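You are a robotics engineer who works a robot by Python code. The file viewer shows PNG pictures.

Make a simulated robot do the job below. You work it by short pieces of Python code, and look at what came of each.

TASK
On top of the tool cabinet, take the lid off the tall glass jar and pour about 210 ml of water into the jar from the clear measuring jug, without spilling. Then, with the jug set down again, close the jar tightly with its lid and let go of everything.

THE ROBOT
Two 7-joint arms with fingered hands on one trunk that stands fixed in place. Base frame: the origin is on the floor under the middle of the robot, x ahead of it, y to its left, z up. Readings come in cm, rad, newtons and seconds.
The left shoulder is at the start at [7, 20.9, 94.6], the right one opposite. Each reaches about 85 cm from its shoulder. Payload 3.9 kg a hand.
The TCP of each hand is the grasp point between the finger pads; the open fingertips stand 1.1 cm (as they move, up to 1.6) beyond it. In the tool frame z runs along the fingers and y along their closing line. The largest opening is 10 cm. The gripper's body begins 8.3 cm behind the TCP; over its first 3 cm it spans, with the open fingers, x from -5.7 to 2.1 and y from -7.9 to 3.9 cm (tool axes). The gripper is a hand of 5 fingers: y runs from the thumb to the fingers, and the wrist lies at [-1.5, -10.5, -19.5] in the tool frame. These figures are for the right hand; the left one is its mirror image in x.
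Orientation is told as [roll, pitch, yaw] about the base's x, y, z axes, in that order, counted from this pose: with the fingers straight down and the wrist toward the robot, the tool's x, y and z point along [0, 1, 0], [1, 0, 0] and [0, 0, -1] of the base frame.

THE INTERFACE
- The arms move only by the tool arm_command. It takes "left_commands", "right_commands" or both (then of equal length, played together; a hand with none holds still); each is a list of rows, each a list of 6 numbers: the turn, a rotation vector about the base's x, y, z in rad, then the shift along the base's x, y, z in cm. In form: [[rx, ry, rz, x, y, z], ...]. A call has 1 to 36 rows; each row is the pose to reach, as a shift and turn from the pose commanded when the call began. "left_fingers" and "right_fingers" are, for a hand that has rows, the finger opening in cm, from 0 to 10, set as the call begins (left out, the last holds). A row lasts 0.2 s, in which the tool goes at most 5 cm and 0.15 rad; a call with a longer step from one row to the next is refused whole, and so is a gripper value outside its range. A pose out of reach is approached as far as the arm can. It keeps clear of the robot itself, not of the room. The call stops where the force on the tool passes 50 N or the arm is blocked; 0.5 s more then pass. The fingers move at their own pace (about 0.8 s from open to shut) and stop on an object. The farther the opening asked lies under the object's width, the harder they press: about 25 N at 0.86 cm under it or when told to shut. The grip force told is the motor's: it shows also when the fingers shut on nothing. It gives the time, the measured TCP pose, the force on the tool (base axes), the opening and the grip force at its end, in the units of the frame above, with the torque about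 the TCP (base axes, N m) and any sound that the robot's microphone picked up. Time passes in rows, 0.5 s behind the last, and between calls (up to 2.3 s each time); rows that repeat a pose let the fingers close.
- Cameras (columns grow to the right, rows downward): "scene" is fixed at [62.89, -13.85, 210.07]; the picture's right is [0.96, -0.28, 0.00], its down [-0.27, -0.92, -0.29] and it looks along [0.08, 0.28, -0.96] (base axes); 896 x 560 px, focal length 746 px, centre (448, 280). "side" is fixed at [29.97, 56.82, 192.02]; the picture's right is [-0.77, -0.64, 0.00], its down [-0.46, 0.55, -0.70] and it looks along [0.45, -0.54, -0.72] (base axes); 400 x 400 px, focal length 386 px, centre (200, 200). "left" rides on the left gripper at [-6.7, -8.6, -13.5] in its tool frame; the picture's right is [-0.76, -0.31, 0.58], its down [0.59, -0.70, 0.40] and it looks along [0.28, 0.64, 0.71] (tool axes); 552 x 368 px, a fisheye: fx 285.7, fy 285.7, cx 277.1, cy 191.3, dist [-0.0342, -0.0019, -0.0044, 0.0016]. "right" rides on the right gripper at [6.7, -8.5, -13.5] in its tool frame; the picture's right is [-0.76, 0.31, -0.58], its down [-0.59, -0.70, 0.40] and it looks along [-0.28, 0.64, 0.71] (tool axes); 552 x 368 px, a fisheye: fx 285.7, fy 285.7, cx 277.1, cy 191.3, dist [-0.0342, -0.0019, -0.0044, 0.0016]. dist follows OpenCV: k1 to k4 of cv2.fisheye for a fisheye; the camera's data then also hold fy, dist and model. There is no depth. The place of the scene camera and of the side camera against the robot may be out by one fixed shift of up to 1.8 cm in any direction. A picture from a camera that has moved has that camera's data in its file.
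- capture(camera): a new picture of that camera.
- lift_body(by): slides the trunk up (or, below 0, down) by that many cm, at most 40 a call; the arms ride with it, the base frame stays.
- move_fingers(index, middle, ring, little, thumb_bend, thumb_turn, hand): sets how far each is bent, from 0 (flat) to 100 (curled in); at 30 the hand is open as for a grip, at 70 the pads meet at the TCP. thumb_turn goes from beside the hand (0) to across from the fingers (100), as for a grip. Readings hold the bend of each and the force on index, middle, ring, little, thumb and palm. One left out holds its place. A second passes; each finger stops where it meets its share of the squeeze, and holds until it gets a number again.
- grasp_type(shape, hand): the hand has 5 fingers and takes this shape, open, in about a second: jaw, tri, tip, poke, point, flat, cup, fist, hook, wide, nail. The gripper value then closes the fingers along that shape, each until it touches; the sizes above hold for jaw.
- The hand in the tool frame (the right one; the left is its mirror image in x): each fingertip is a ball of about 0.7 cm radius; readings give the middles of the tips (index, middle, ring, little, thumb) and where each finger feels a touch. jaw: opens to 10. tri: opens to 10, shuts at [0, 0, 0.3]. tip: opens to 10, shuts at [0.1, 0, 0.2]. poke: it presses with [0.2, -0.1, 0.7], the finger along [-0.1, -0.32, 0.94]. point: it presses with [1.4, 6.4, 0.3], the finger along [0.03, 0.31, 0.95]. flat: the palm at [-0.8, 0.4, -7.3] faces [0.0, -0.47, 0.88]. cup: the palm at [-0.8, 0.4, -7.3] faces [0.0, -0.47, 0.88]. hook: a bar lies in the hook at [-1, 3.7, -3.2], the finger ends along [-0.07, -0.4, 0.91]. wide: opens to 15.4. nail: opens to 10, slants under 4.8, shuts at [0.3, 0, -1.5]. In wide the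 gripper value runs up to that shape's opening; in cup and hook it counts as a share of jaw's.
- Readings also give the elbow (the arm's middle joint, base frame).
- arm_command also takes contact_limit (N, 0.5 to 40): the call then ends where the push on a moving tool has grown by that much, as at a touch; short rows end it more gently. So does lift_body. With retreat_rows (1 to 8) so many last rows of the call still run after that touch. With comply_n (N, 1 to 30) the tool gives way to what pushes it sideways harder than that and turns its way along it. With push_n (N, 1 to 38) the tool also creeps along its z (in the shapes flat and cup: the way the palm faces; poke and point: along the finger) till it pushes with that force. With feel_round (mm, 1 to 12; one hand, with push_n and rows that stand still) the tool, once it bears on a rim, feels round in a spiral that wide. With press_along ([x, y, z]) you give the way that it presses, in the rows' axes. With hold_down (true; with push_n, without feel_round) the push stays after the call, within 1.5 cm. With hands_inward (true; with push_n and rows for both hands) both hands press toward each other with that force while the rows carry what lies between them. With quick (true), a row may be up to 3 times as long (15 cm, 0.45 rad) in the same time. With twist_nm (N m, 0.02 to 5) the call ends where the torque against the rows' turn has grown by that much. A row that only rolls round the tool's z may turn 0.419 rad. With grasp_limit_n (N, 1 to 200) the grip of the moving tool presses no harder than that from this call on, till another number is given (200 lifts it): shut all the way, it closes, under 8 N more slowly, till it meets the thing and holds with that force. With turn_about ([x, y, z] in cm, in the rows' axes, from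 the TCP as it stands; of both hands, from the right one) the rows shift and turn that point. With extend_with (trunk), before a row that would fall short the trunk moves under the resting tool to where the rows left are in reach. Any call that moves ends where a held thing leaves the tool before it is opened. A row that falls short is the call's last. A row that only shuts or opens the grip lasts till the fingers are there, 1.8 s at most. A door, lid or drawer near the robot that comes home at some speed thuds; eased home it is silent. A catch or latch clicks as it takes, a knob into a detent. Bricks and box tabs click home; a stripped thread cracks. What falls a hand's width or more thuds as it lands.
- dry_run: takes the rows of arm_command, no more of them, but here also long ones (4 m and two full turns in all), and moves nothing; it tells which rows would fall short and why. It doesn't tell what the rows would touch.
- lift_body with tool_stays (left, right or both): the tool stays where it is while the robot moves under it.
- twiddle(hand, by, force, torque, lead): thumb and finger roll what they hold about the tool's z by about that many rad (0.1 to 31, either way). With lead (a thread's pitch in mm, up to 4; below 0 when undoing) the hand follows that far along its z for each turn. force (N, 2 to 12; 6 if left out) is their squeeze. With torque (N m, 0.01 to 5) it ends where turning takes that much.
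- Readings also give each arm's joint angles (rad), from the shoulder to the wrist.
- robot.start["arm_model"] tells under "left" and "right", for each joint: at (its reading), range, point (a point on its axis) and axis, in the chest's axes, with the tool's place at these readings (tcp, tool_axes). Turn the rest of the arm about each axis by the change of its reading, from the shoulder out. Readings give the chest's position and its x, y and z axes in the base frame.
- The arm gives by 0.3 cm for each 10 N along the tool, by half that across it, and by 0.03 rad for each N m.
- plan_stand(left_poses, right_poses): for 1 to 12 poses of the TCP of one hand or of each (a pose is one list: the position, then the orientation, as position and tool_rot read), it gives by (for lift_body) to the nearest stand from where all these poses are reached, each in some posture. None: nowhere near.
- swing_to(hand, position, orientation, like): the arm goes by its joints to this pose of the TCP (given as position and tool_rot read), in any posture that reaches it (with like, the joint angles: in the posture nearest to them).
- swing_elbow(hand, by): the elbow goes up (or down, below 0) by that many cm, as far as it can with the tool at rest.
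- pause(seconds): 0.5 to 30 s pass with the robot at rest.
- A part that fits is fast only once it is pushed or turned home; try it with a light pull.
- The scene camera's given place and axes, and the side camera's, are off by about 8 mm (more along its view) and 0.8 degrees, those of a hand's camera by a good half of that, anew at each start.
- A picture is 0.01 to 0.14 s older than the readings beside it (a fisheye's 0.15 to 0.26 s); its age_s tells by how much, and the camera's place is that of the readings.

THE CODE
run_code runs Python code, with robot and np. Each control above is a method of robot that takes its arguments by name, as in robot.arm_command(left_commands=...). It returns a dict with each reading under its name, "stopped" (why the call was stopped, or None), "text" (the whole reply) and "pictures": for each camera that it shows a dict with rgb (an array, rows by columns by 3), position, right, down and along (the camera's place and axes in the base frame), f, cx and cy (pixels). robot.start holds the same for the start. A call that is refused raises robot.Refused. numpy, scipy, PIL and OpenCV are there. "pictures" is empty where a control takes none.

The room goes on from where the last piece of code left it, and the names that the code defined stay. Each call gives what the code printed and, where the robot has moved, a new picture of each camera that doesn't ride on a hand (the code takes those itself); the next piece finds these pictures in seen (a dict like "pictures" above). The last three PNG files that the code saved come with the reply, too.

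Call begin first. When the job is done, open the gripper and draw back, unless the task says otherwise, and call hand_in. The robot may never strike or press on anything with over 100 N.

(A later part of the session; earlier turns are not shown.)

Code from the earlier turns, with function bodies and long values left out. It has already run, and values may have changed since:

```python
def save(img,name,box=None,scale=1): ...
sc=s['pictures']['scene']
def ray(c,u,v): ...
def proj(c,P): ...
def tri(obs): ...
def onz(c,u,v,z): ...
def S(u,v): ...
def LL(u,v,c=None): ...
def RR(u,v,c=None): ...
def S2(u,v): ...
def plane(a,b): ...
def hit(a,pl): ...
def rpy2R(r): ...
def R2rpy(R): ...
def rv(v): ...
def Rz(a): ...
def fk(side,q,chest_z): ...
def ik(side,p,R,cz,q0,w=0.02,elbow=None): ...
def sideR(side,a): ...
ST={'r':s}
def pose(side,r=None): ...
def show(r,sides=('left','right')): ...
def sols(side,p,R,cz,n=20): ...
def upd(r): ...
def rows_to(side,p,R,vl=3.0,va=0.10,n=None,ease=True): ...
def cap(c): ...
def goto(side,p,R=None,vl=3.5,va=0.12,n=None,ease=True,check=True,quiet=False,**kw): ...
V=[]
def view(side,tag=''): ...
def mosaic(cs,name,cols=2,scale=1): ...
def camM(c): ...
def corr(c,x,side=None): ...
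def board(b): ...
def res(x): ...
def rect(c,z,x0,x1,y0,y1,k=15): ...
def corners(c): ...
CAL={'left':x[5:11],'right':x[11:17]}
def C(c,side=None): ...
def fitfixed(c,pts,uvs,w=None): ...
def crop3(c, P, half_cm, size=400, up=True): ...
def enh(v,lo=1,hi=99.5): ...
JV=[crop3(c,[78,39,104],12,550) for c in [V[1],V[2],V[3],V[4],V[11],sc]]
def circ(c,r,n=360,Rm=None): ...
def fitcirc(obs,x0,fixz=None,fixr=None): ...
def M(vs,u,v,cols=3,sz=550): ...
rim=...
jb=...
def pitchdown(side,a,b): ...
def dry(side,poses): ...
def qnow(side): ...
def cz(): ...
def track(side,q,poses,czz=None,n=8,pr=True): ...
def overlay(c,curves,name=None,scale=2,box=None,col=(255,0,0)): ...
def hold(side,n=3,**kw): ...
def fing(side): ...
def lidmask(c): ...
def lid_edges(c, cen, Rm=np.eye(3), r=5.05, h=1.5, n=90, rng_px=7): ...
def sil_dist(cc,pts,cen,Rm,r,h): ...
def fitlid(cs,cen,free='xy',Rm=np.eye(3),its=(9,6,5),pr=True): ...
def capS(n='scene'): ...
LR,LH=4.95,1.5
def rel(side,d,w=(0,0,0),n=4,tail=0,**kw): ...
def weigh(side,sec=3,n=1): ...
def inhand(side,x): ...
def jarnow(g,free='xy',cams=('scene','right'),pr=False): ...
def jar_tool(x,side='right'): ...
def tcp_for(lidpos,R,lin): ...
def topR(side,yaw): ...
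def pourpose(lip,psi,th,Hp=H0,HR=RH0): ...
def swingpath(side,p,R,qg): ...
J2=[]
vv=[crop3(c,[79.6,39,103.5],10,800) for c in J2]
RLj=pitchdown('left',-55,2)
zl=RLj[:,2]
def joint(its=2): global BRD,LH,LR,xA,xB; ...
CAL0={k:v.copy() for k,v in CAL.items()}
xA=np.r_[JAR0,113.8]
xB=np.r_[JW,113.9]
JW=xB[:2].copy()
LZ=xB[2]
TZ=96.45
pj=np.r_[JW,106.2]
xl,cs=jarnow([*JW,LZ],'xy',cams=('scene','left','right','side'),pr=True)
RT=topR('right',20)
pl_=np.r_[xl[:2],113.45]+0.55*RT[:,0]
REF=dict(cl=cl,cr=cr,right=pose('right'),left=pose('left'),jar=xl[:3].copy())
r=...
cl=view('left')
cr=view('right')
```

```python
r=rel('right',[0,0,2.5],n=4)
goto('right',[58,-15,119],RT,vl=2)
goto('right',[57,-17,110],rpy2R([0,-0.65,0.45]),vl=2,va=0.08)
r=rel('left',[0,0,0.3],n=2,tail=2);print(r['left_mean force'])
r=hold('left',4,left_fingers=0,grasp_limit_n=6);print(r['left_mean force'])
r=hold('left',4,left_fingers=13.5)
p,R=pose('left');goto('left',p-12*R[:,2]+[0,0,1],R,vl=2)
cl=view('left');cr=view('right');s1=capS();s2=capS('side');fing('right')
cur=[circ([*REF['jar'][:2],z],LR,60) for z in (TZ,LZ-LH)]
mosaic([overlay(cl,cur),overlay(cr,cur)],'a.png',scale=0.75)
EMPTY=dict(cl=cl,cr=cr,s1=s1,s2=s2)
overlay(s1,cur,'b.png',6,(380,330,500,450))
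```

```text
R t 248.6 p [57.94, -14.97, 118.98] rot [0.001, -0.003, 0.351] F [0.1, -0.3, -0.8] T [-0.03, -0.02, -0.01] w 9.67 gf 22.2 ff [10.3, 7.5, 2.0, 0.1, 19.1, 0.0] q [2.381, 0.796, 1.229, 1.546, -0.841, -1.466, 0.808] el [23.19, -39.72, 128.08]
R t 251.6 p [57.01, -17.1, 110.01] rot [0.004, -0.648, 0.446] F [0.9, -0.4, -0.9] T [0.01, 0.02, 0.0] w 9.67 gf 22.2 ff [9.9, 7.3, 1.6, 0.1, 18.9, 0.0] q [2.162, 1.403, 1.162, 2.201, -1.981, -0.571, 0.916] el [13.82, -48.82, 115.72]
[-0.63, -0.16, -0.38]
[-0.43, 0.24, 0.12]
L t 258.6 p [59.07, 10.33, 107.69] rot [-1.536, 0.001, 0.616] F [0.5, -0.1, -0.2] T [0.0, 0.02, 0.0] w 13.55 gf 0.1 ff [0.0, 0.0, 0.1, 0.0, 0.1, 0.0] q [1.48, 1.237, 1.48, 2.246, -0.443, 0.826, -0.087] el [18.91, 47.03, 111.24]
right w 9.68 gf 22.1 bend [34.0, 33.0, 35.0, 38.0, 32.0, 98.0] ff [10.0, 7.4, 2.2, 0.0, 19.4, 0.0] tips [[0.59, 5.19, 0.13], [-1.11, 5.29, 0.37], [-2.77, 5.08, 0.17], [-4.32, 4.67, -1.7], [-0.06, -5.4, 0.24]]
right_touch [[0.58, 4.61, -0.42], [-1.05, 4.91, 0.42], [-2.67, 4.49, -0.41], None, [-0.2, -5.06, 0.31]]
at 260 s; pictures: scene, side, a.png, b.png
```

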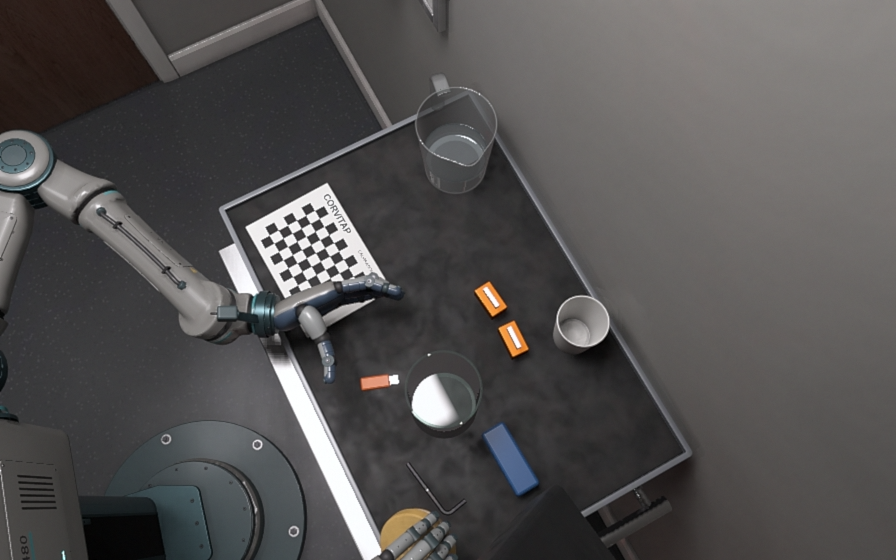

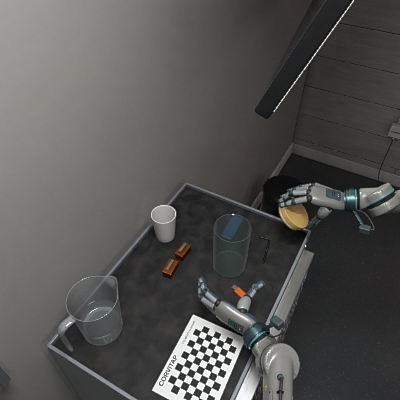

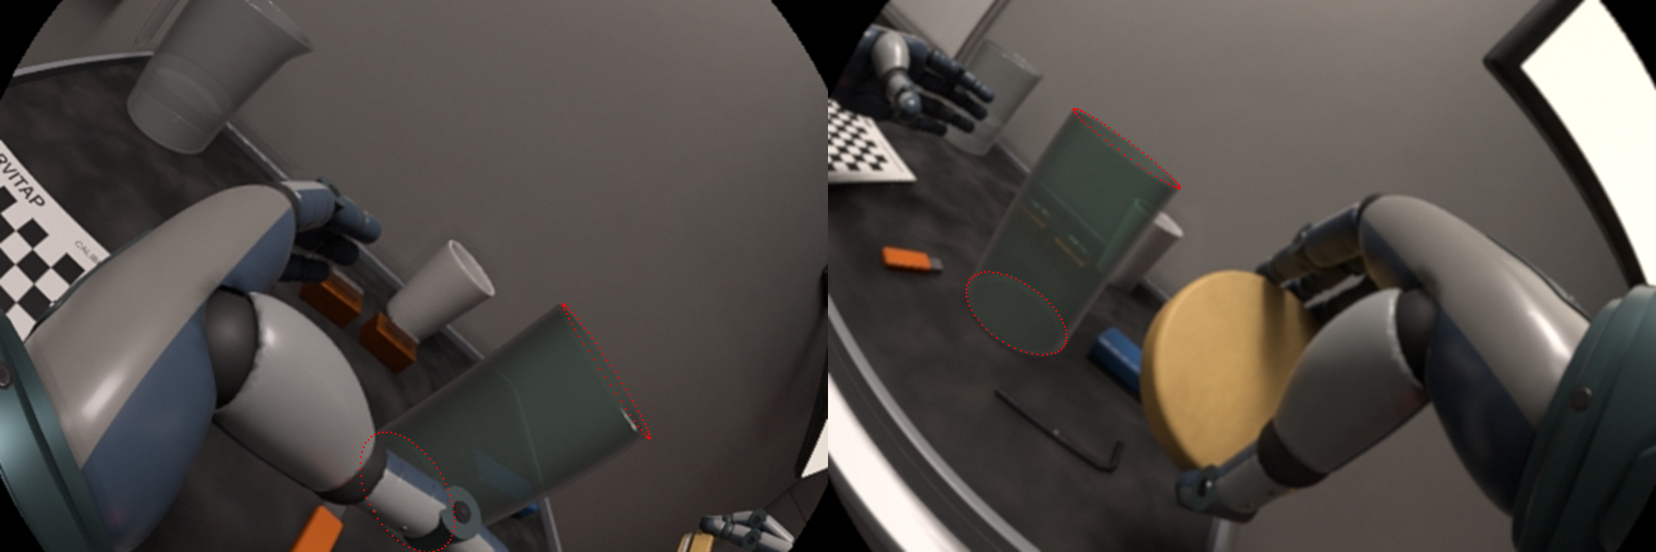

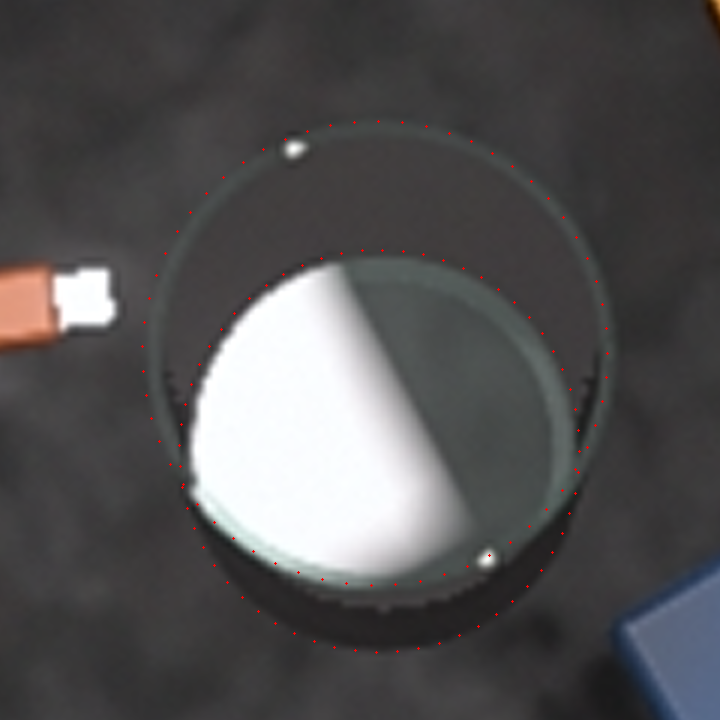

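```python
def old2new(c,virt,u,v):
    o,d=ray(virt,u,v);uv=proj(corr(c,CAL0[c['side']]),o+30*d)[0];return (C(c),uv[0],uv[1])
src=[V[1],V[2],V[3],V[4],V[11],sc]
def MJ(u,v): i=int(v//550)*3+int(u//550);return old2new(src[i],JV[i],u%550,v%550)
CALn={k:v.copy() for k,v in CAL.items()};CAL.update(CAL0);v3=crop3(J2[2],[79.6,38,103.5],11,1000);CAL.update(CALn)
def M3(u,v): return old2new(J2[2],v3,u,v)
rimo=[MJ(*p) for p in rim]+[M3(266,190),M3(570,124),M3(560,246),M3(400,235),M3(400,140)]
xr=fitcirc(rimo,[79,37,110,5.9]);print('rim',xr)
xb=fitcirc([MJ(*p) for p in jb]+[M3(560,917),M3(450,900),M3(680,895)],[79,37,96.5,5]);print('base',xb)
cen=xr[0][:2]
print('spout',tri([MJ(*p) for p in [(521,159),(1070,155),(1618,144),(521,712),(1475,941)]]+[M3(943,195)]))
print('handle end',tri([MJ(*p) for p in [(155,322),(699,322),(1242,315),(1366,738)]]+[old2new(J2[1],vv[1],127,580)]))
print('handle corner',tri([MJ(*p) for p in [(138,143),(679,143),(1222,145),(1368,632)]]+[old2new(J2[1],vv[1],88,178),old2new(J2[0],vv[0],100,198),M3(162,232)]))
plx=(np.array([79.45,0,0]),np.array([1.,0,0]))
for n,(u,v) in dict(outer_top=(848,250),inner_top=(895,250),outer_mid=(875,400),inner_mid=(920,400),outer_bot=(905,550),inner_bot=(945,550),armbot=(980,188),body_mid=(1062,350)).items():
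    print(n,hit(old2new(J2[1],vv[1],u-800,v),plx))
def oncone(ob,far,c0,r0,k,z0):
    o,d=ray(*ob);ts=np.linspace(5,140,13500);P=o+ts[:,None]*d;ins=np.hypot(P[:,0]-c0[0],P[:,1]-c0[1])<r0+k*(P[:,2]-z0)
    i=np.where(ins)[0];return P[i[-1] if far else i[0]]
k_=(xr[0][3]-xb[0][3])/14
for ob,far in [(M3(560,503),1),(M3(560,735),0),(MJ(338,264),1),(MJ(338,393),0),(MJ(885,258),1),(MJ(885,392),0),(MJ(1430,236),1),(MJ(1430,380),0)]:
    print('water',far,oncone(ob,far,cen,xb[0][3]-0.15,k_,TZ))
for n,ob in [('1000',M3(660,226)),('750',M3(660,334)),('500',M3(650,441)),('floor',M3(560,583))]: print(n,oncone(ob,1,cen,xb[0][3]-0.1,k_,TZ))
```

```text
rim (array([ 79.58,  36.46, 110.49,   5.93]), array([ 0.3,  1.5, -1.6, -0.6,  0.7, -1.1,  0.3, -1.3,  1.7,  0.4, -0.2,  0.4, -0.1,  0.2,  0. , -0.4, -0.5, -0.8,  0.7,  0.4,  0.5]))
base (array([79.48, 36.54, 96.53,  5.08]), array([ 0.5, -0.2, -1.6, -0.4, -0. , -1.6,  0.5, -0.4,  1.3,  0. ,  0. ,  0.8, -1.5, -0.9, -0.3,  0.8, -0. ,  1.2]))
spout (array([ 79.43,  29.65, 110.52]), [0.1, 0.05, 0.18, 0.13, 0.18, 0.04])
handle end (array([79.56, 46.  , 98.77]), [0.14, 0.13, 0.11, 0.13, 0.14])
handle corner (array([ 79.44,  45.75, 108.87]), [0.28, 0.28, 0.23, 0.16, 0.21, 0.15, 0.1])
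outer_top [ 79.45  46.82 107.56]
inner_top [ 79.45  45.83 107.51]
outer_mid [ 79.45  46.72 103.98]
inner_mid [ 79.45  45.71 103.9 ]
outer_bot [79.45 46.53 99.88]
inner_bot [79.45 45.57 99.76]
armbot [ 79.45  43.88 108.79]
body_mid [ 79.45  42.33 104.9 ]
water 1 [ 84.57  37.93 101.1 ]
water 0 [ 74.51  35.28 101.07]
water 1 [ 84.56  37.87 100.73]
water 0 [ 74.54  35.16 101.11]
water 1 [ 84.62  37.65 100.66]
water 0 [ 74.47  35.48 101.04]
water 1 [ 84.72  37.09 100.7 ]
water 0 [ 74.36  36.21 101.56]
1000 [ 85.24  35.8  108.33]
750 [ 85.06  35.63 105.74]
500 [ 84.9   35.71 102.98]
floor [84.5  37.87 98.79]
at 260 s; pictures: none, as the robot has not moved
```

```python
JUG0=np.array([79.55,36.48]);LIP0=np.array([79.45,29.65,110.5])
goto('left',[60,26,110],pitchdown('left',-30,2),quiet=True)
r=upd(robot.grasp_type(shape='jaw',hand='left'))
RH0=rv([np.radians(-2),0,0])@pitchdown('left',0,0)
goto('left',[68,44,107.5],RH0,left_fingers=2.6,quiet=True)
H0=np.array([79.4,46.35,106.4])
goto('left',H0+[-4,0.1,0],RH0,vl=1.5)
print(weigh('left',4,3))
cl=view('left');s1=capS();fing('left')
bar=lambda: [np.array([[79.5+dx,46.2+dy+0.04*(z-104),z] for z in np.arange(99,107.6,0.25)]) for dx in(-1,1) for dy in(-.5,.5)]
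jugc=lambda: [circ([*JUG0,110.5],5.93,90),circ([*JUG0,TZ],5.08,90)]
overlay(cl,bar()+jugc(),'a.png',2)
p,R=pose('left');tips=np.array(ST['r']['left_fingertips'])@R.T+p;print(tips)
overlay(s1,bar()+jugc()+[tips],'b.png',5,(330,20,530,200))
```

```text
L t 266.7 p [75.38, 46.43, 106.51] rot [-1.573, 0.035, 1.57] F [-0.8, 0.0, -0.1] T [-0.02, -0.01, 0.04] w 2.66 gf 0.1 ff [0.1, 0.0, 0.0, 0.1, 0.1, 0.1] q [1.555, 1.051, 1.4, 1.405, -0.396, 1.18, -0.086] el [23.72, 44.46, 111.41]
[[ 0.03  0.09  0.  ]
 [-0.17  0.02  0.05]
 [-0.02 -0.04  0.15]]
left w 2.66 gf 0.2 bend [61.0, 59.0, 60.0, 60.0, 60.0, 100.0] ff [0.0, 0.0, 0.1, 0.1, 0.0, 0.0] tips [[-0.68, 1.95, 0.49], [1.09, 1.93, 0.38], [2.81, 2.02, 0.12], [4.3, 2.16, -1.17], [0.0, -2.09, 0.26]]
[[ 75.85  48.4  107.14]
 [ 75.74  48.32 105.37]
 [ 75.49  48.35 103.65]
 [ 74.2   48.44 102.15]
 [ 75.62  44.34 106.6 ]]
at 279 s; pictures: scene, side, a.png, b.png
```

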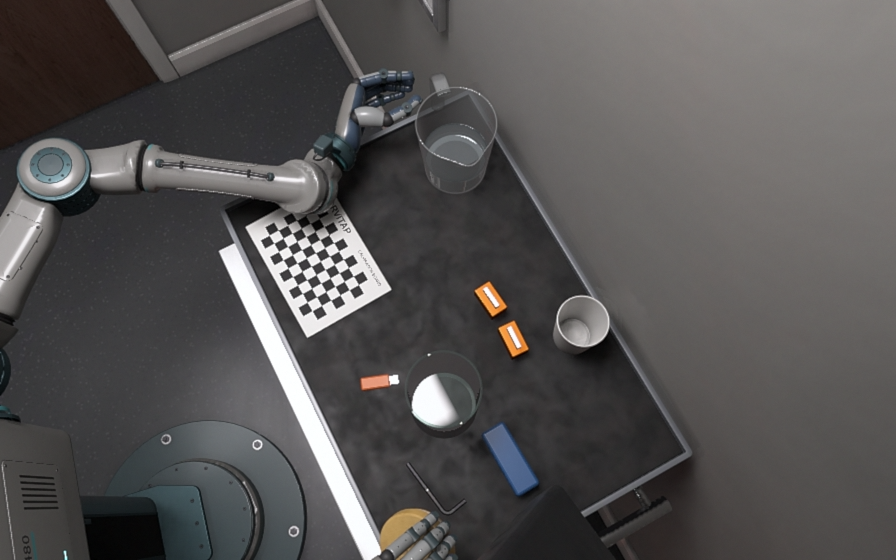

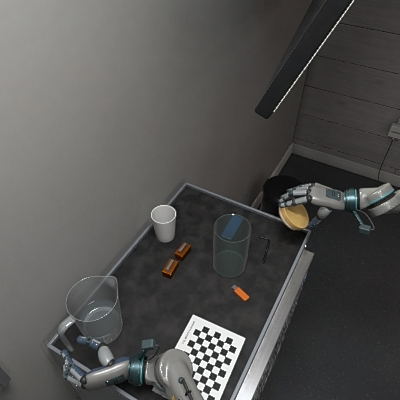

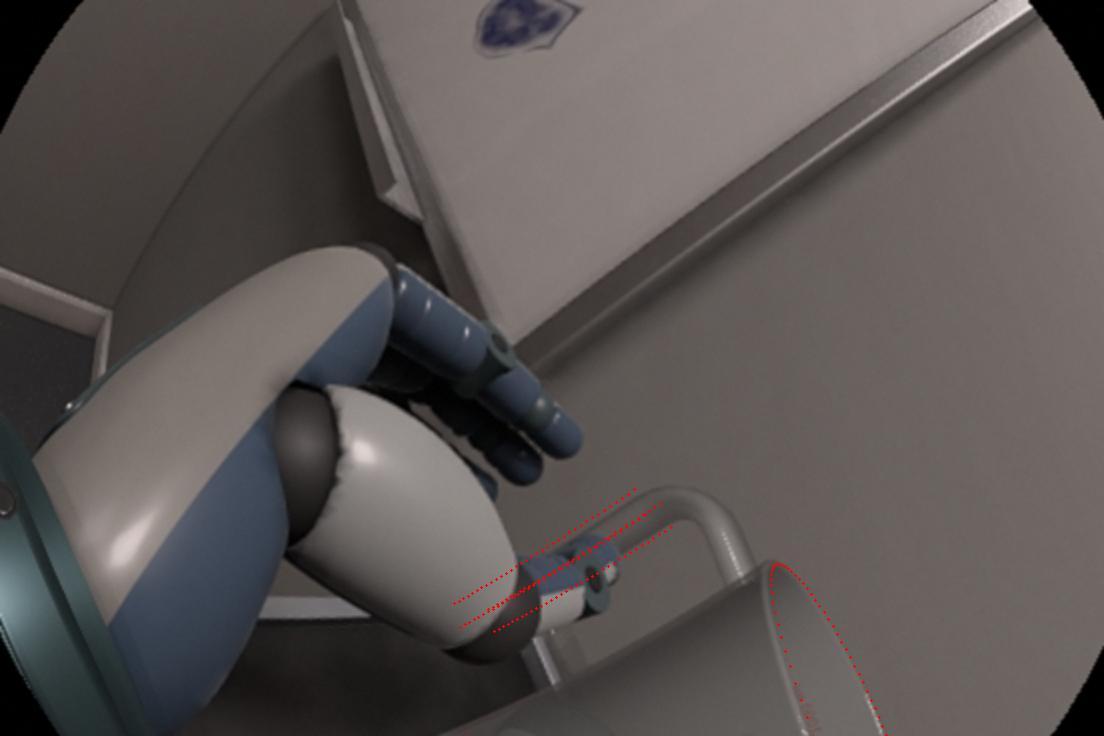

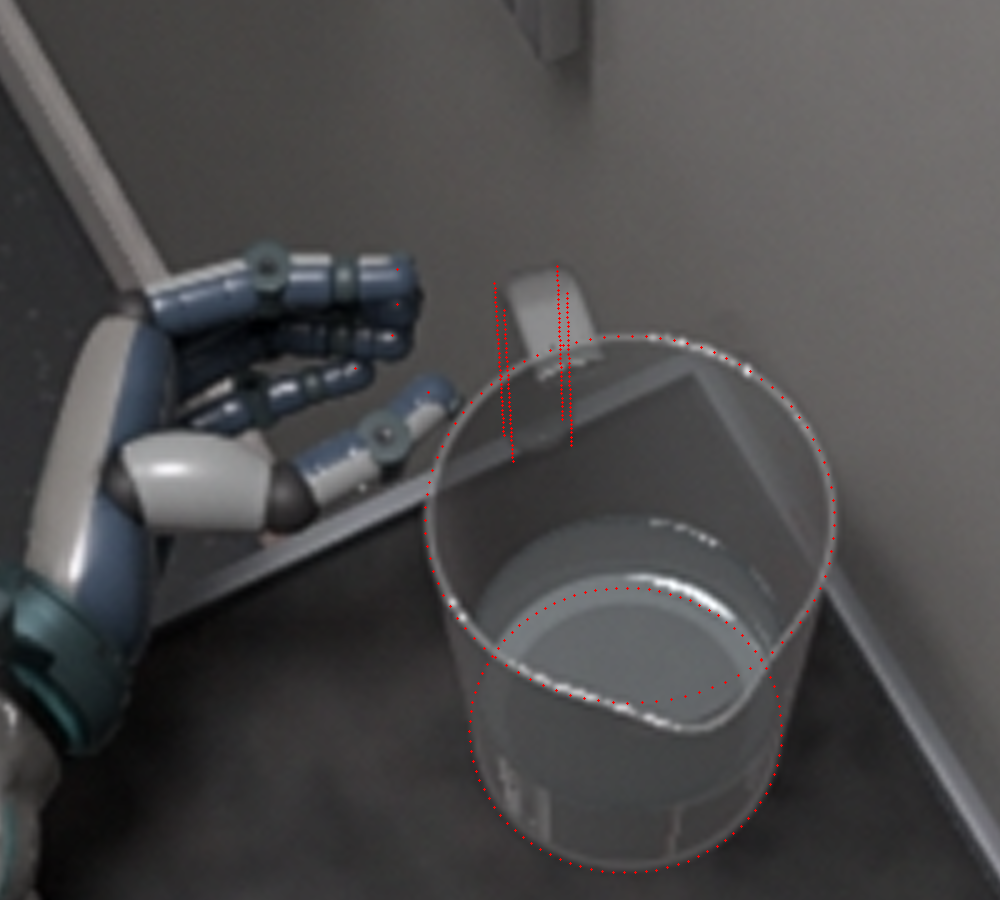

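```python
H0=np.array([79.55,46.4,106.4])
r=goto('left',H0,RH0,vl=0.5,contact_limit=2.5);fing('left')
if not r['stopped']:
    r=hold('left',4,left_fingers=1.6,grasp_limit_n=8);fing('left')
    r=hold('left',5,left_fingers=0,grasp_limit_n=8);fing('left');print(r['left_mean force'])
    r=hold('left',5,left_fingers=0,grasp_limit_n=25);fing('left');print(r['left_mean force']);show(r,('left',))
cl=view('left');s1=capS()
overlay(cl,bar()+jugc(),'a.png',2)
overlay(s1,bar()+jugc(),'b.png',5,(330,20,530,200))
```

```text
L t 281.9 p [79.6, 46.29, 106.23] rot [-1.573, 0.035, 1.57] F [0.2, 0.1, -0.7] T [0.02, 0.05, 0.01] w 2.66 gf 0.0 ff [0.0, 0.1, 0.1, 0.0, 0.1, 0.1] q [1.539, 0.892, 1.403, 1.159, -0.349, 1.073, -0.042] el [27.4, 41.52, 111.05]
left w 2.66 gf 0.0 bend [61.0, 59.0, 60.0, 60.0, 60.0, 100.0] ff [0.0, 0.1, 0.1, 0.0, 0.1, 0.1] tips [[-0.68, 1.95, 0.49], [1.09, 1.93, 0.38], [2.81, 2.02, 0.12], [4.3, 2.16, -1.17], [0.0, -2.09, 0.26]]
left w 1.52 gf 0.0 bend [63.0, 64.0, 64.0, 64.0, 64.0, 100.0] ff [0.1, 0.1, 0.0, 0.1, 0.0, 0.0] tips [[-0.61, 1.44, 0.38], [1.15, 1.54, 0.26], [2.76, 1.51, 0.08], [4.36, 1.78, -1.23], [-0.04, -1.57, 0.31]]
left w 0.78 gf 8.6 bend [69.0, 68.0, 68.0, 71.0, 67.0, 100.0] ff [0.6, 3.6, 2.6, 0.1, 6.9, 0.0] tips [[-0.53, 0.99, 0.35], [1.13, 0.92, 0.51], [2.85, 0.95, 0.0], [4.34, 0.8, -1.24], [-0.1, -1.08, 0.26]]
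left_touch [[-0.62, 0.4, 0.13], [1.02, 0.41, 0.43], [2.8, 0.4, 0.14], None, [0.05, -0.64, 0.12]]
[0.17, 0.3, -0.06]
left w 0.3 gf 25.4 bend [69.0, 68.0, 69.0, 71.0, 67.0, 100.0] ff [8.6, 8.9, 4.6, 0.5, 22.3, 0.0] tips [[-0.53, 0.9, 0.24], [1.2, 0.89, 0.36], [2.79, 0.84, -0.02], [4.34, 0.8, -1.24], [-0.01, -1.03, 0.2]]
left_touch [[-0.51, 0.46, 0.2], [1.23, 0.35, 0.39], [2.82, 0.45, -0.02], [4.31, 0.26, -0.86], [-0.07, -0.52, 0.25]]
[0.52, 0.45, 0.57]
L t 285.7 p [79.64, 46.3, 106.27] rot [-1.574, 0.033, 1.571] F [0.4, 0.3, 0.0] T [0.17, -0.02, 0.03] w 0.3 gf 25.4 ff [8.6, 8.9, 4.6, 0.5, 22.3, 0.0] q [1.541, 0.888, 1.403, 1.155, -0.347, 1.073, -0.045] el [27.3, 41.51, 111.09]
at 286 s; pictures: scene, side, a.png, b.png
```

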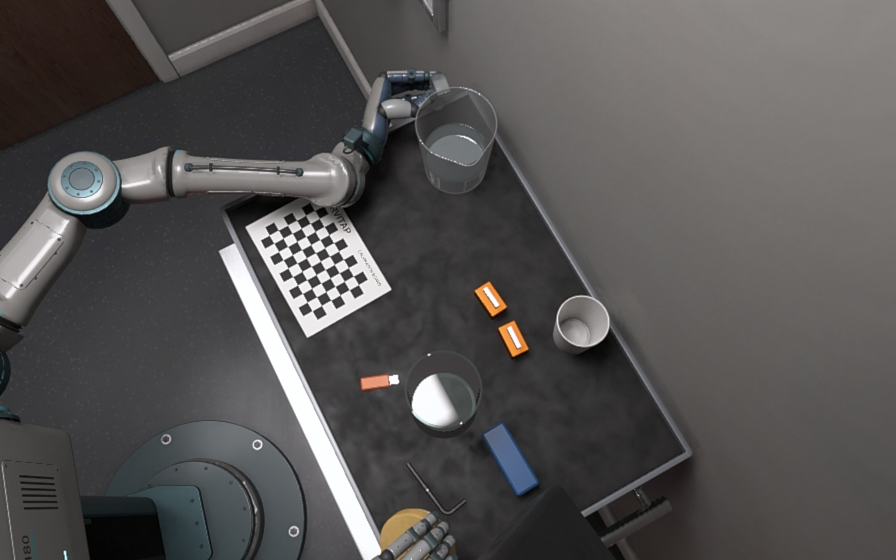

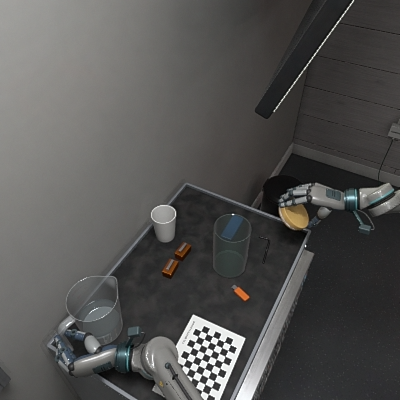

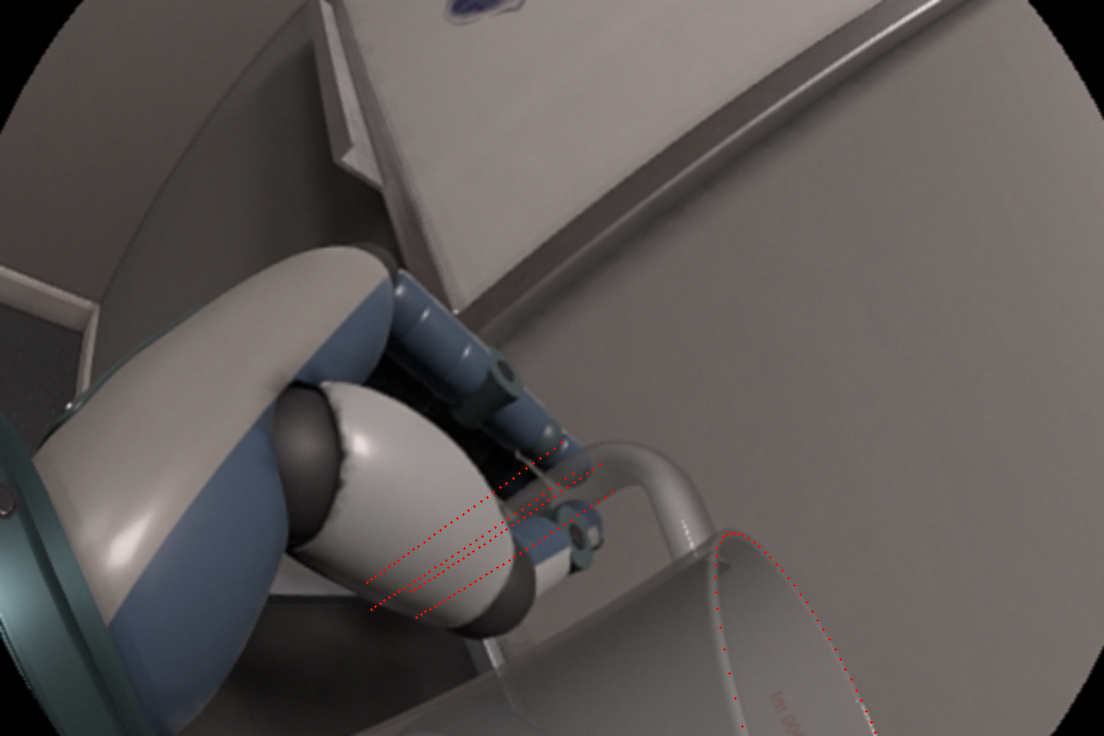

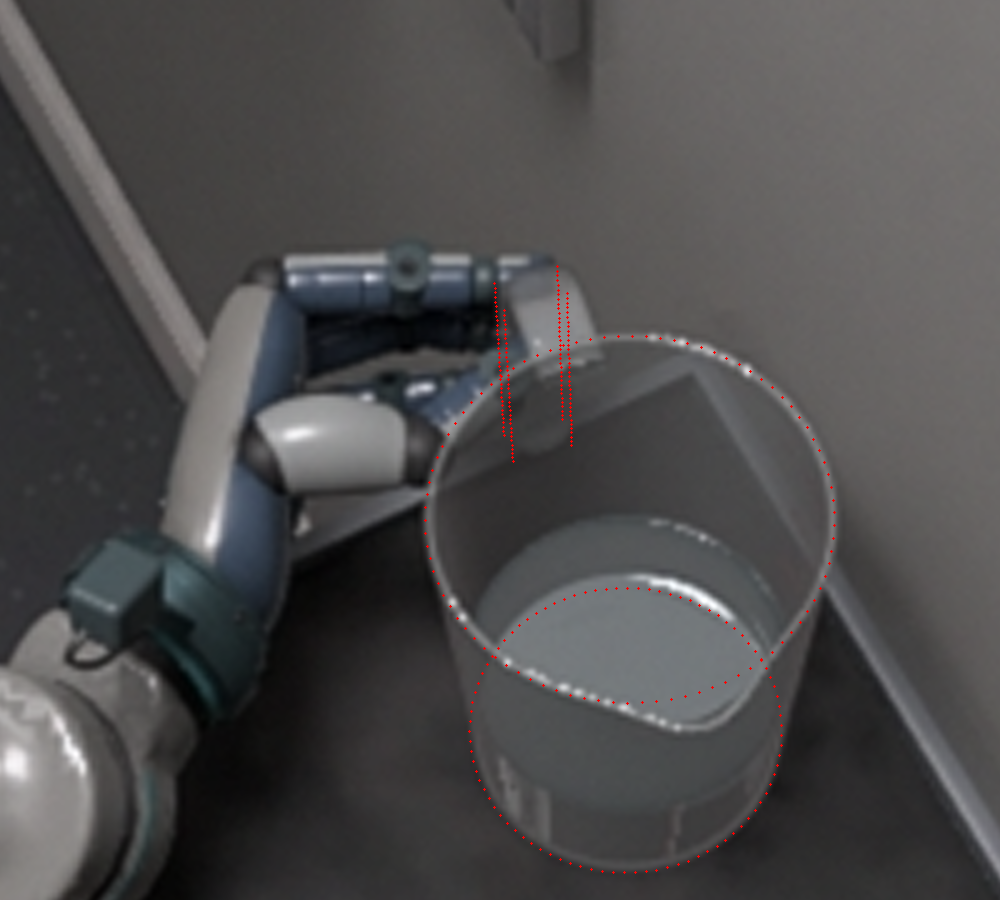

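```python
pG,RG=pose('left');GREF=dict(cl=cl,s1=s1)
JT=[RG.T@(np.r_[JUG0,TZ]-pG),RG.T.copy()]   # jug base centre and axes in the tool frame
def jugpose(side='left'):
    p,R=pose(side);return p+R@JT[0],R@JT[1]
def jugcurves(o=None,Rj=None,n=60):
    if o is None: o,Rj=jugpose()
    t=np.linspace(0,2*np.pi,n,endpoint=False);dphi=np.abs(((t+np.pi/2)+np.pi)%(2*np.pi)-np.pi)
    rr=5.93+0.92*np.exp(-(dphi/0.27)**2)
    rimP=np.stack([rr*np.cos(t),rr*np.sin(t),0*t+14.05],1);baseP=circ([0,0,0],5.08,n)
    barP=np.array([[0.05,9.72+0.04*(z-7.55),z] for z in np.arange(2.4,11.2,0.4)])
    return [P@Rj.T+o for P in (rimP,baseP,barP)]
for i in range(6):
    r=rel('left',[0,0,0.3],n=2,tail=3)
    print(r['time_s'],r['stopped'],r['left_position'],r['left_tool_rot'],r['left_mean force'],r['left_ft_torque'],r['left_finger forces'],r['left_grip_width'])
fing('left')
cl=view('left');s1=capS();s2=capS('side');cr=view('right')
overlay(cl,jugcurves(),'a.png',2)
overlay(s1,jugcurves(),'b.png',5,(330,20,530,200))
mosaic([overlay(s2,jugcurves(),None,6,(40,260,140,360)),overlay(cr,jugcurves(),None,6,(60,10,160,110))],'c.png')
```

```text
287.3 None [79.77, 46.18, 106.45] [-1.572, 0.033, 1.57] [0.46, -0.59, -3.2] [0.21, 0.0, 0.0] [8.1, 8.7, 3.8, 1.7, 23.0, 0.0] 0.2
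288.4 None [79.68, 46.26, 106.75] [-1.572, 0.031, 1.57] [0.14, 0.1, -3.57] [0.27, 0.04, 0.0] [8.0, 8.8, 4.4, 2.3, 23.3, 0.0] 0.24
289.6 None [79.64, 46.25, 107.09] [-1.571, 0.03, 1.572] [-0.15, -0.23, -3.99] [0.32, -0.02, 0.01] [7.9, 10.2, 4.9, 1.2, 23.9, 0.0] 0.24
290.9 None [79.63, 46.22, 107.45] [-1.572, 0.033, 1.571] [-0.22, -0.12, -3.48] [0.25, 0.01, -0.01] [8.5, 8.7, 5.1, 0.0, 22.6, 0.1] 0.08
292.8 None [79.57, 46.28, 108.07] [-1.57, 0.031, 1.571] [-0.08, -0.08, -3.81] [0.29, 0.0, -0.04] [8.2, 9.1, 6.4, 0.0, 24.0, 0.1] 0.07
294.2 None [79.56, 46.2, 108.02] [-1.572, 0.042, 1.572] [0.02, -0.25, -4.27] [0.3, -0.04, -0.04] [8.2, 9.6, 6.6, 0.0, 24.5, 0.0] 0.08
left w 0.08 gf 24.4 bend [70.0, 68.0, 66.0, 66.0, 67.0, 100.0] ff [8.2, 9.6, 6.6, 0.0, 24.5, 0.0] tips [[-0.64, 0.7, 0.22], [1.13, 0.87, 0.44], [2.82, 1.11, 0.09], [4.19, 1.42, -1.21], [0.13, -1.12, 0.27]]
left_touch [[-0.59, 0.2, 0.23], [1.24, 0.33, 0.43], [2.84, 0.68, 0.02], None, [0.1, -0.74, 0.17]]
at 295 s; pictures: scene, side, a.png, b.png, c.png
```

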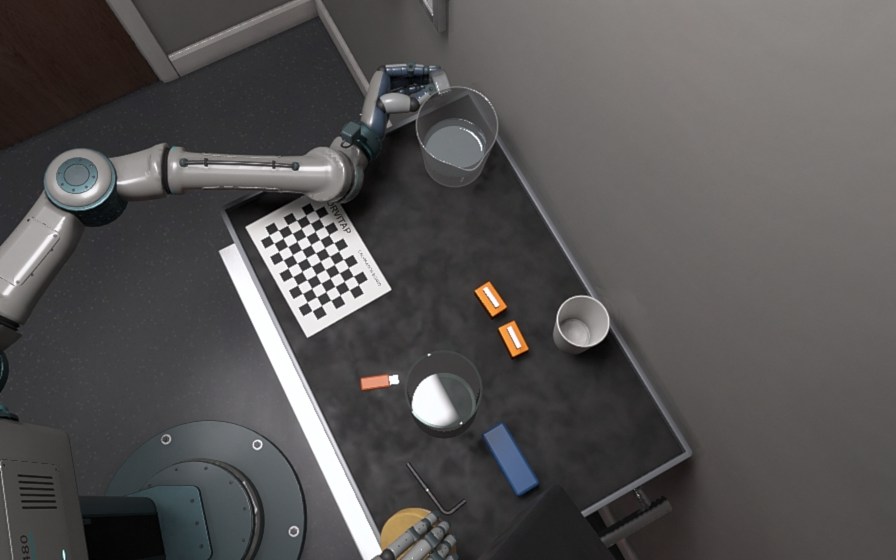

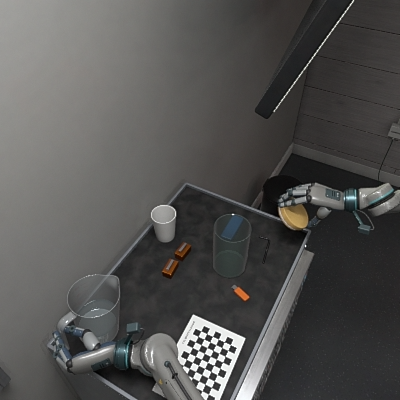

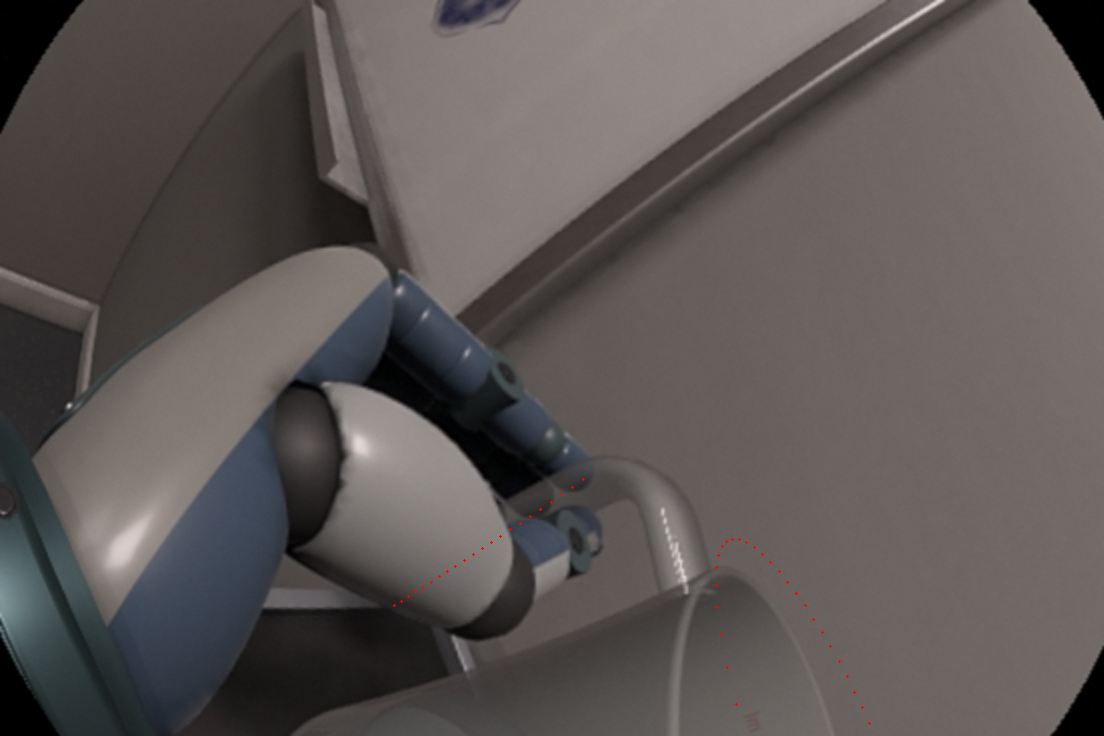

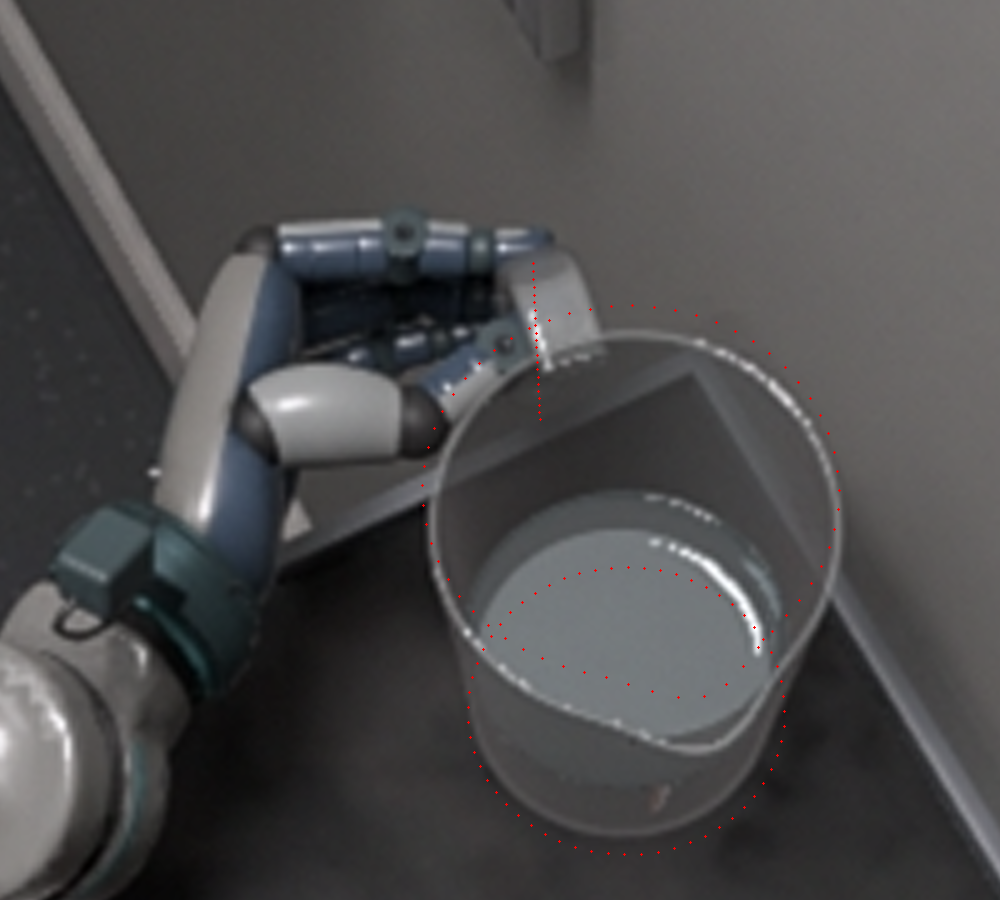

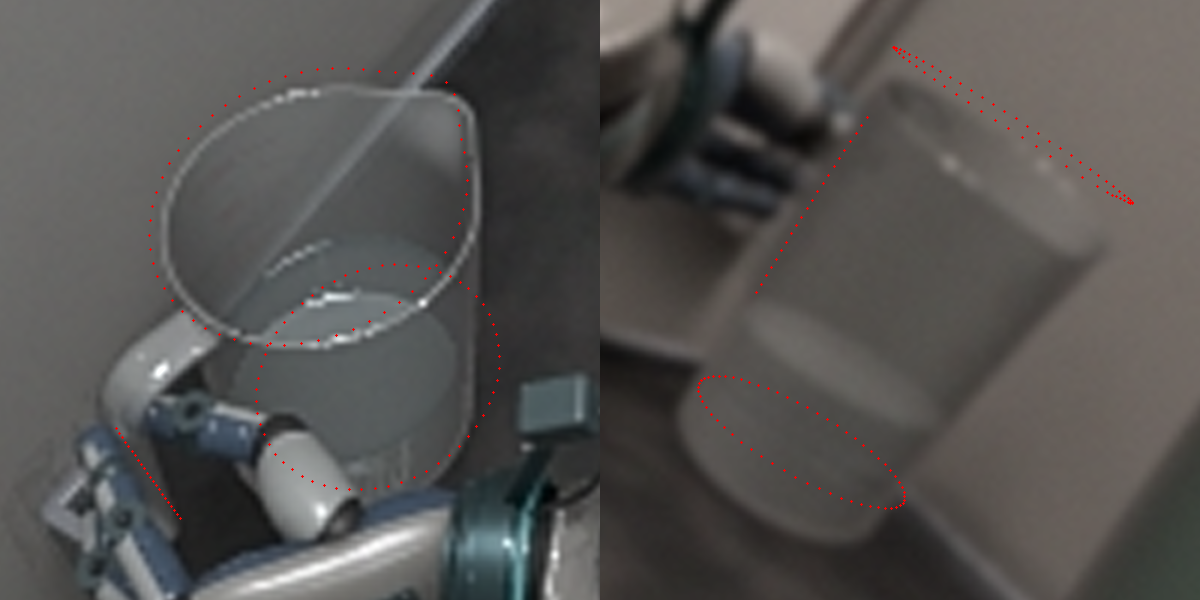

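```python
for i in range(3):
    r=rel('left',[0,0,-0.55],n=3,tail=2)
    print(r['time_s'],r['stopped'],r['left_position'],r['left_mean force'],r['left_ft_torque'],r['left_finger forces'],r['left_bend'])
fing('left')
cl=view('left');s1=capS()
overlay(cl,jugcurves(),'a.png',2)
overlay(s1,jugcurves(),'b.png',5,(330,20,530,200))
```

```text
296.2 None [79.55, 46.21, 107.61] [-0.34, 0.55, -3.75] [0.29, -0.01, 0.02] [7.1, 9.4, 5.7, 0.0, 22.0, 0.0] [70.0, 68.0, 67.0, 66.0, 67.0, 100.0]
297.3 None [79.66, 46.26, 106.83] [0.25, 0.76, -2.99] [0.25, 0.0, 0.03] [7.7, 8.7, 5.1, 0.1, 21.0, 0.0] [70.0, 68.0, 68.0, 66.0, 67.0, 100.0]
298.4 None [79.64, 46.31, 106.44] [-0.13, 0.28, -2.65] [0.22, 0.03, 0.0] [8.0, 8.4, 4.5, 0.0, 20.2, 0.0] [70.0, 69.0, 69.0, 66.0, 67.0, 100.0]
left w 0.56 gf 25.1 bend [70.0, 69.0, 69.0, 66.0, 67.0, 100.0] ff [8.0, 8.4, 4.5, 0.0, 20.2, 0.0] tips [[-0.5, 0.79, 0.18], [1.16, 0.82, 0.37], [2.81, 0.94, -0.08], [4.19, 1.42, -1.21], [-0.06, -1.01, 0.22]]
left_touch [[-0.48, 0.43, 0.25], [1.16, 0.4, 0.43], [2.84, 0.46, -0.03], None, [-0.07, -0.6, 0.22]]
at 299 s; pictures: scene, side, a.png, b.png
```

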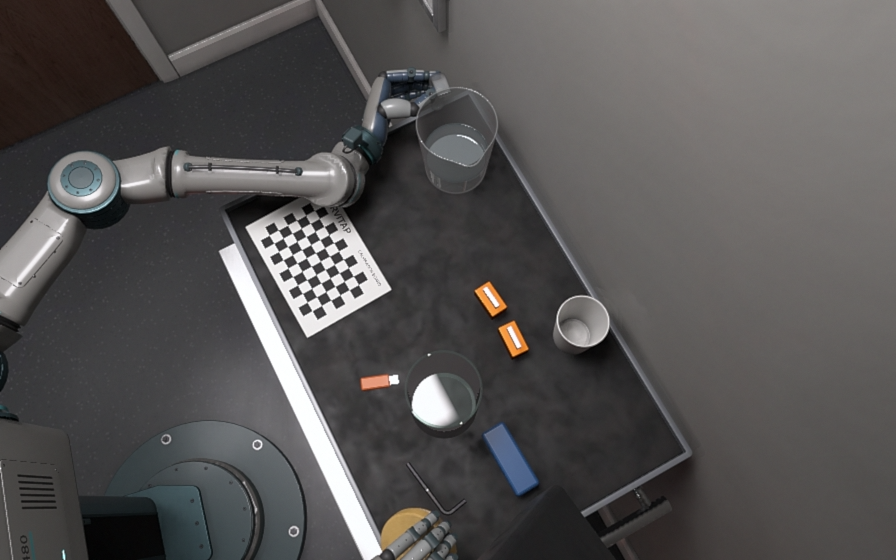

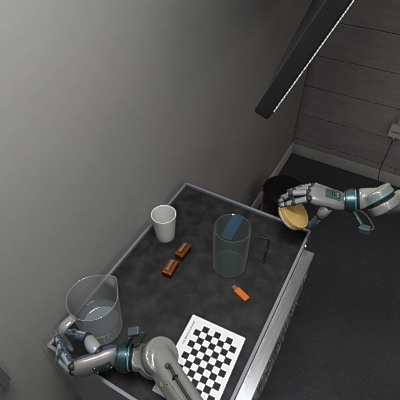

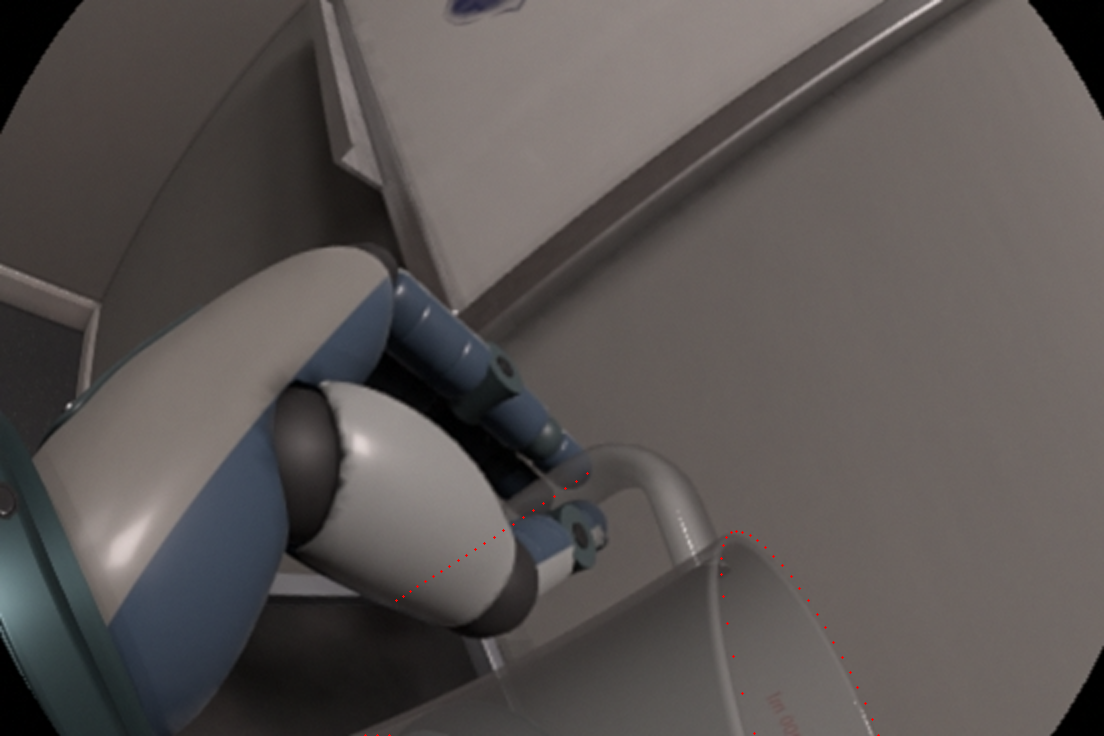

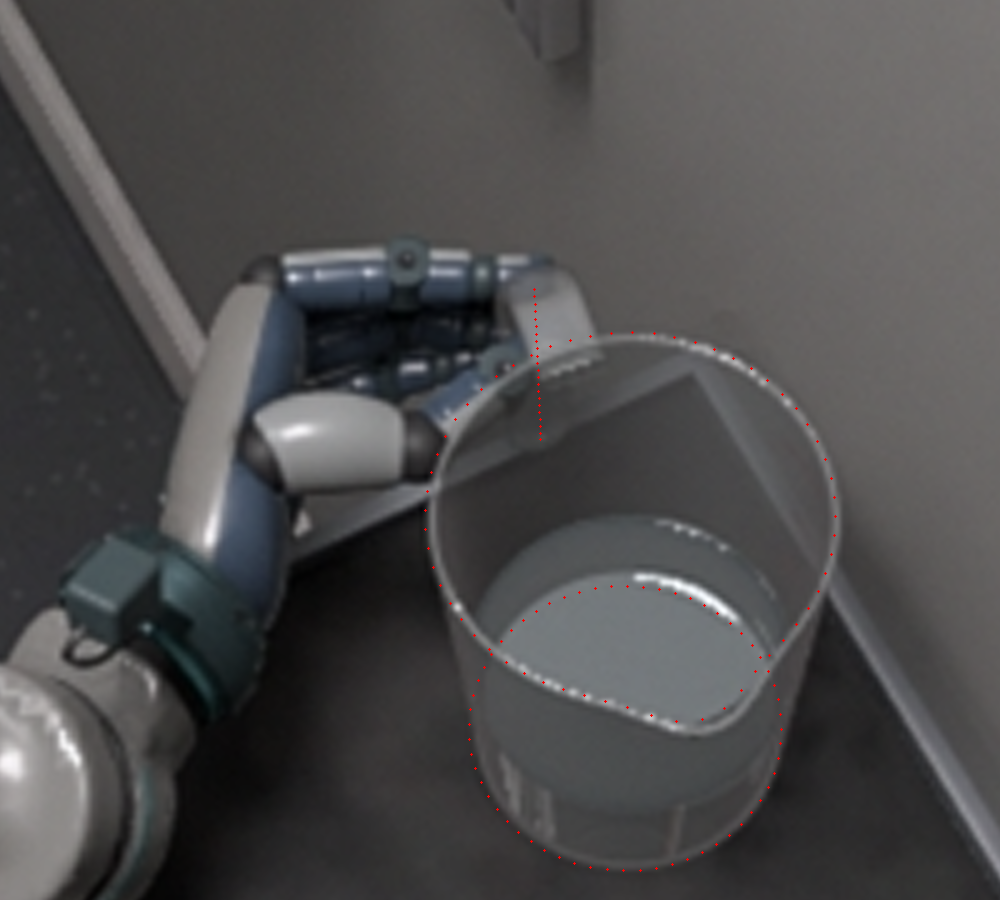

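```python
r=rel('left',[0,0,-0.15],n=2,tail=2);print(r['left_mean force'])
def mf(side='left',**kw):
    r=upd(robot.move_fingers(hand=side,**kw));print(kw,r['stopped'],'F',r[side+'_ft_force'],'T',r[side+'_ft_torque']);fing(side);return r
mf(index=62)
r=upd(robot.pause(seconds=1.5));print(r['left_mean force'],r['left_ft_torque']);fing('left')
mf(ring=80)
r=upd(robot.pause(seconds=1.5));print(r['left_mean force'],r['left_ft_torque']);fing('left')
cl=view('left');s1=capS()
overlay(s1,jugcurves(),'b.png',5,(330,20,530,200))
```

```text
[0.55, 0.13, -1.63]
{'index': 62} None F [1.2, 0.8, -1.7] T [0.38, -0.06, 0.02]
left w 1.19 gf 18.3 bend [62.0, 67.0, 68.0, 66.0, 69.0, 100.0] ff [0.0, 13.6, 5.6, 0.1, 18.3, 0.0] tips [[-0.43, 1.86, 0.36], [1.56, 0.96, 0.41], [2.79, 0.96, 0.06], [4.19, 1.42, -1.21], [0.03, -0.84, 0.19]]
left_touch [None, [1.51, 0.57, 0.44], [2.81, 0.54, -0.03], None, [0.0, -0.26, 0.21]]
[0.2, 0.2, -2.37] [0.35, -0.02, 0.02]
left w 1.2 gf 17.7 bend [62.0, 67.0, 68.0, 66.0, 69.0, 100.0] ff [0.0, 12.9, 5.5, 0.0, 18.1, 0.0] tips [[-0.49, 1.89, 0.26], [1.56, 0.96, 0.41], [2.79, 0.96, 0.06], [4.19, 1.42, -1.21], [0.03, -0.84, 0.19]]
left_touch [None, [1.43, 0.49, 0.42], [2.75, 0.51, -0.02], None, [0.1, -0.31, 0.25]]
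{'ring': 80} None F [0.2, 0.7, -2.8] T [0.39, -0.04, 0.0]
left w 1.25 gf 19.7 bend [62.0, 67.0, 69.0, 66.0, 69.0, 100.0] ff [0.1, 12.0, 8.3, 0.0, 19.2, 0.0] tips [[-0.49, 1.89, 0.26], [1.4, 0.93, 0.4], [2.88, 0.85, 0.04], [4.19, 1.42, -1.21], [0.03, -0.84, 0.19]]
left_touch [None, [1.32, 0.5, 0.37], [2.76, 0.45, -0.02], None, [0.0, -0.43, 0.22]]
[0.18, 0.31, -2.91] [0.35, -0.02, 0.01]
left w 1.25 gf 20.0 bend [62.0, 67.0, 69.0, 66.0, 69.0, 100.0] ff [0.1, 11.9, 8.4, 0.0, 19.3, 0.0] tips [[-0.49, 1.89, 0.26], [1.4, 0.93, 0.4], [2.88, 0.85, 0.04], [4.19, 1.42, -1.21], [0.03, -0.84, 0.19]]
left_touch [None, [1.45, 0.43, 0.43], [2.73, 0.55, 0.03], None, [-0.03, -0.38, 0.18]]
at 305 s; pictures: scene, side, b.png
```

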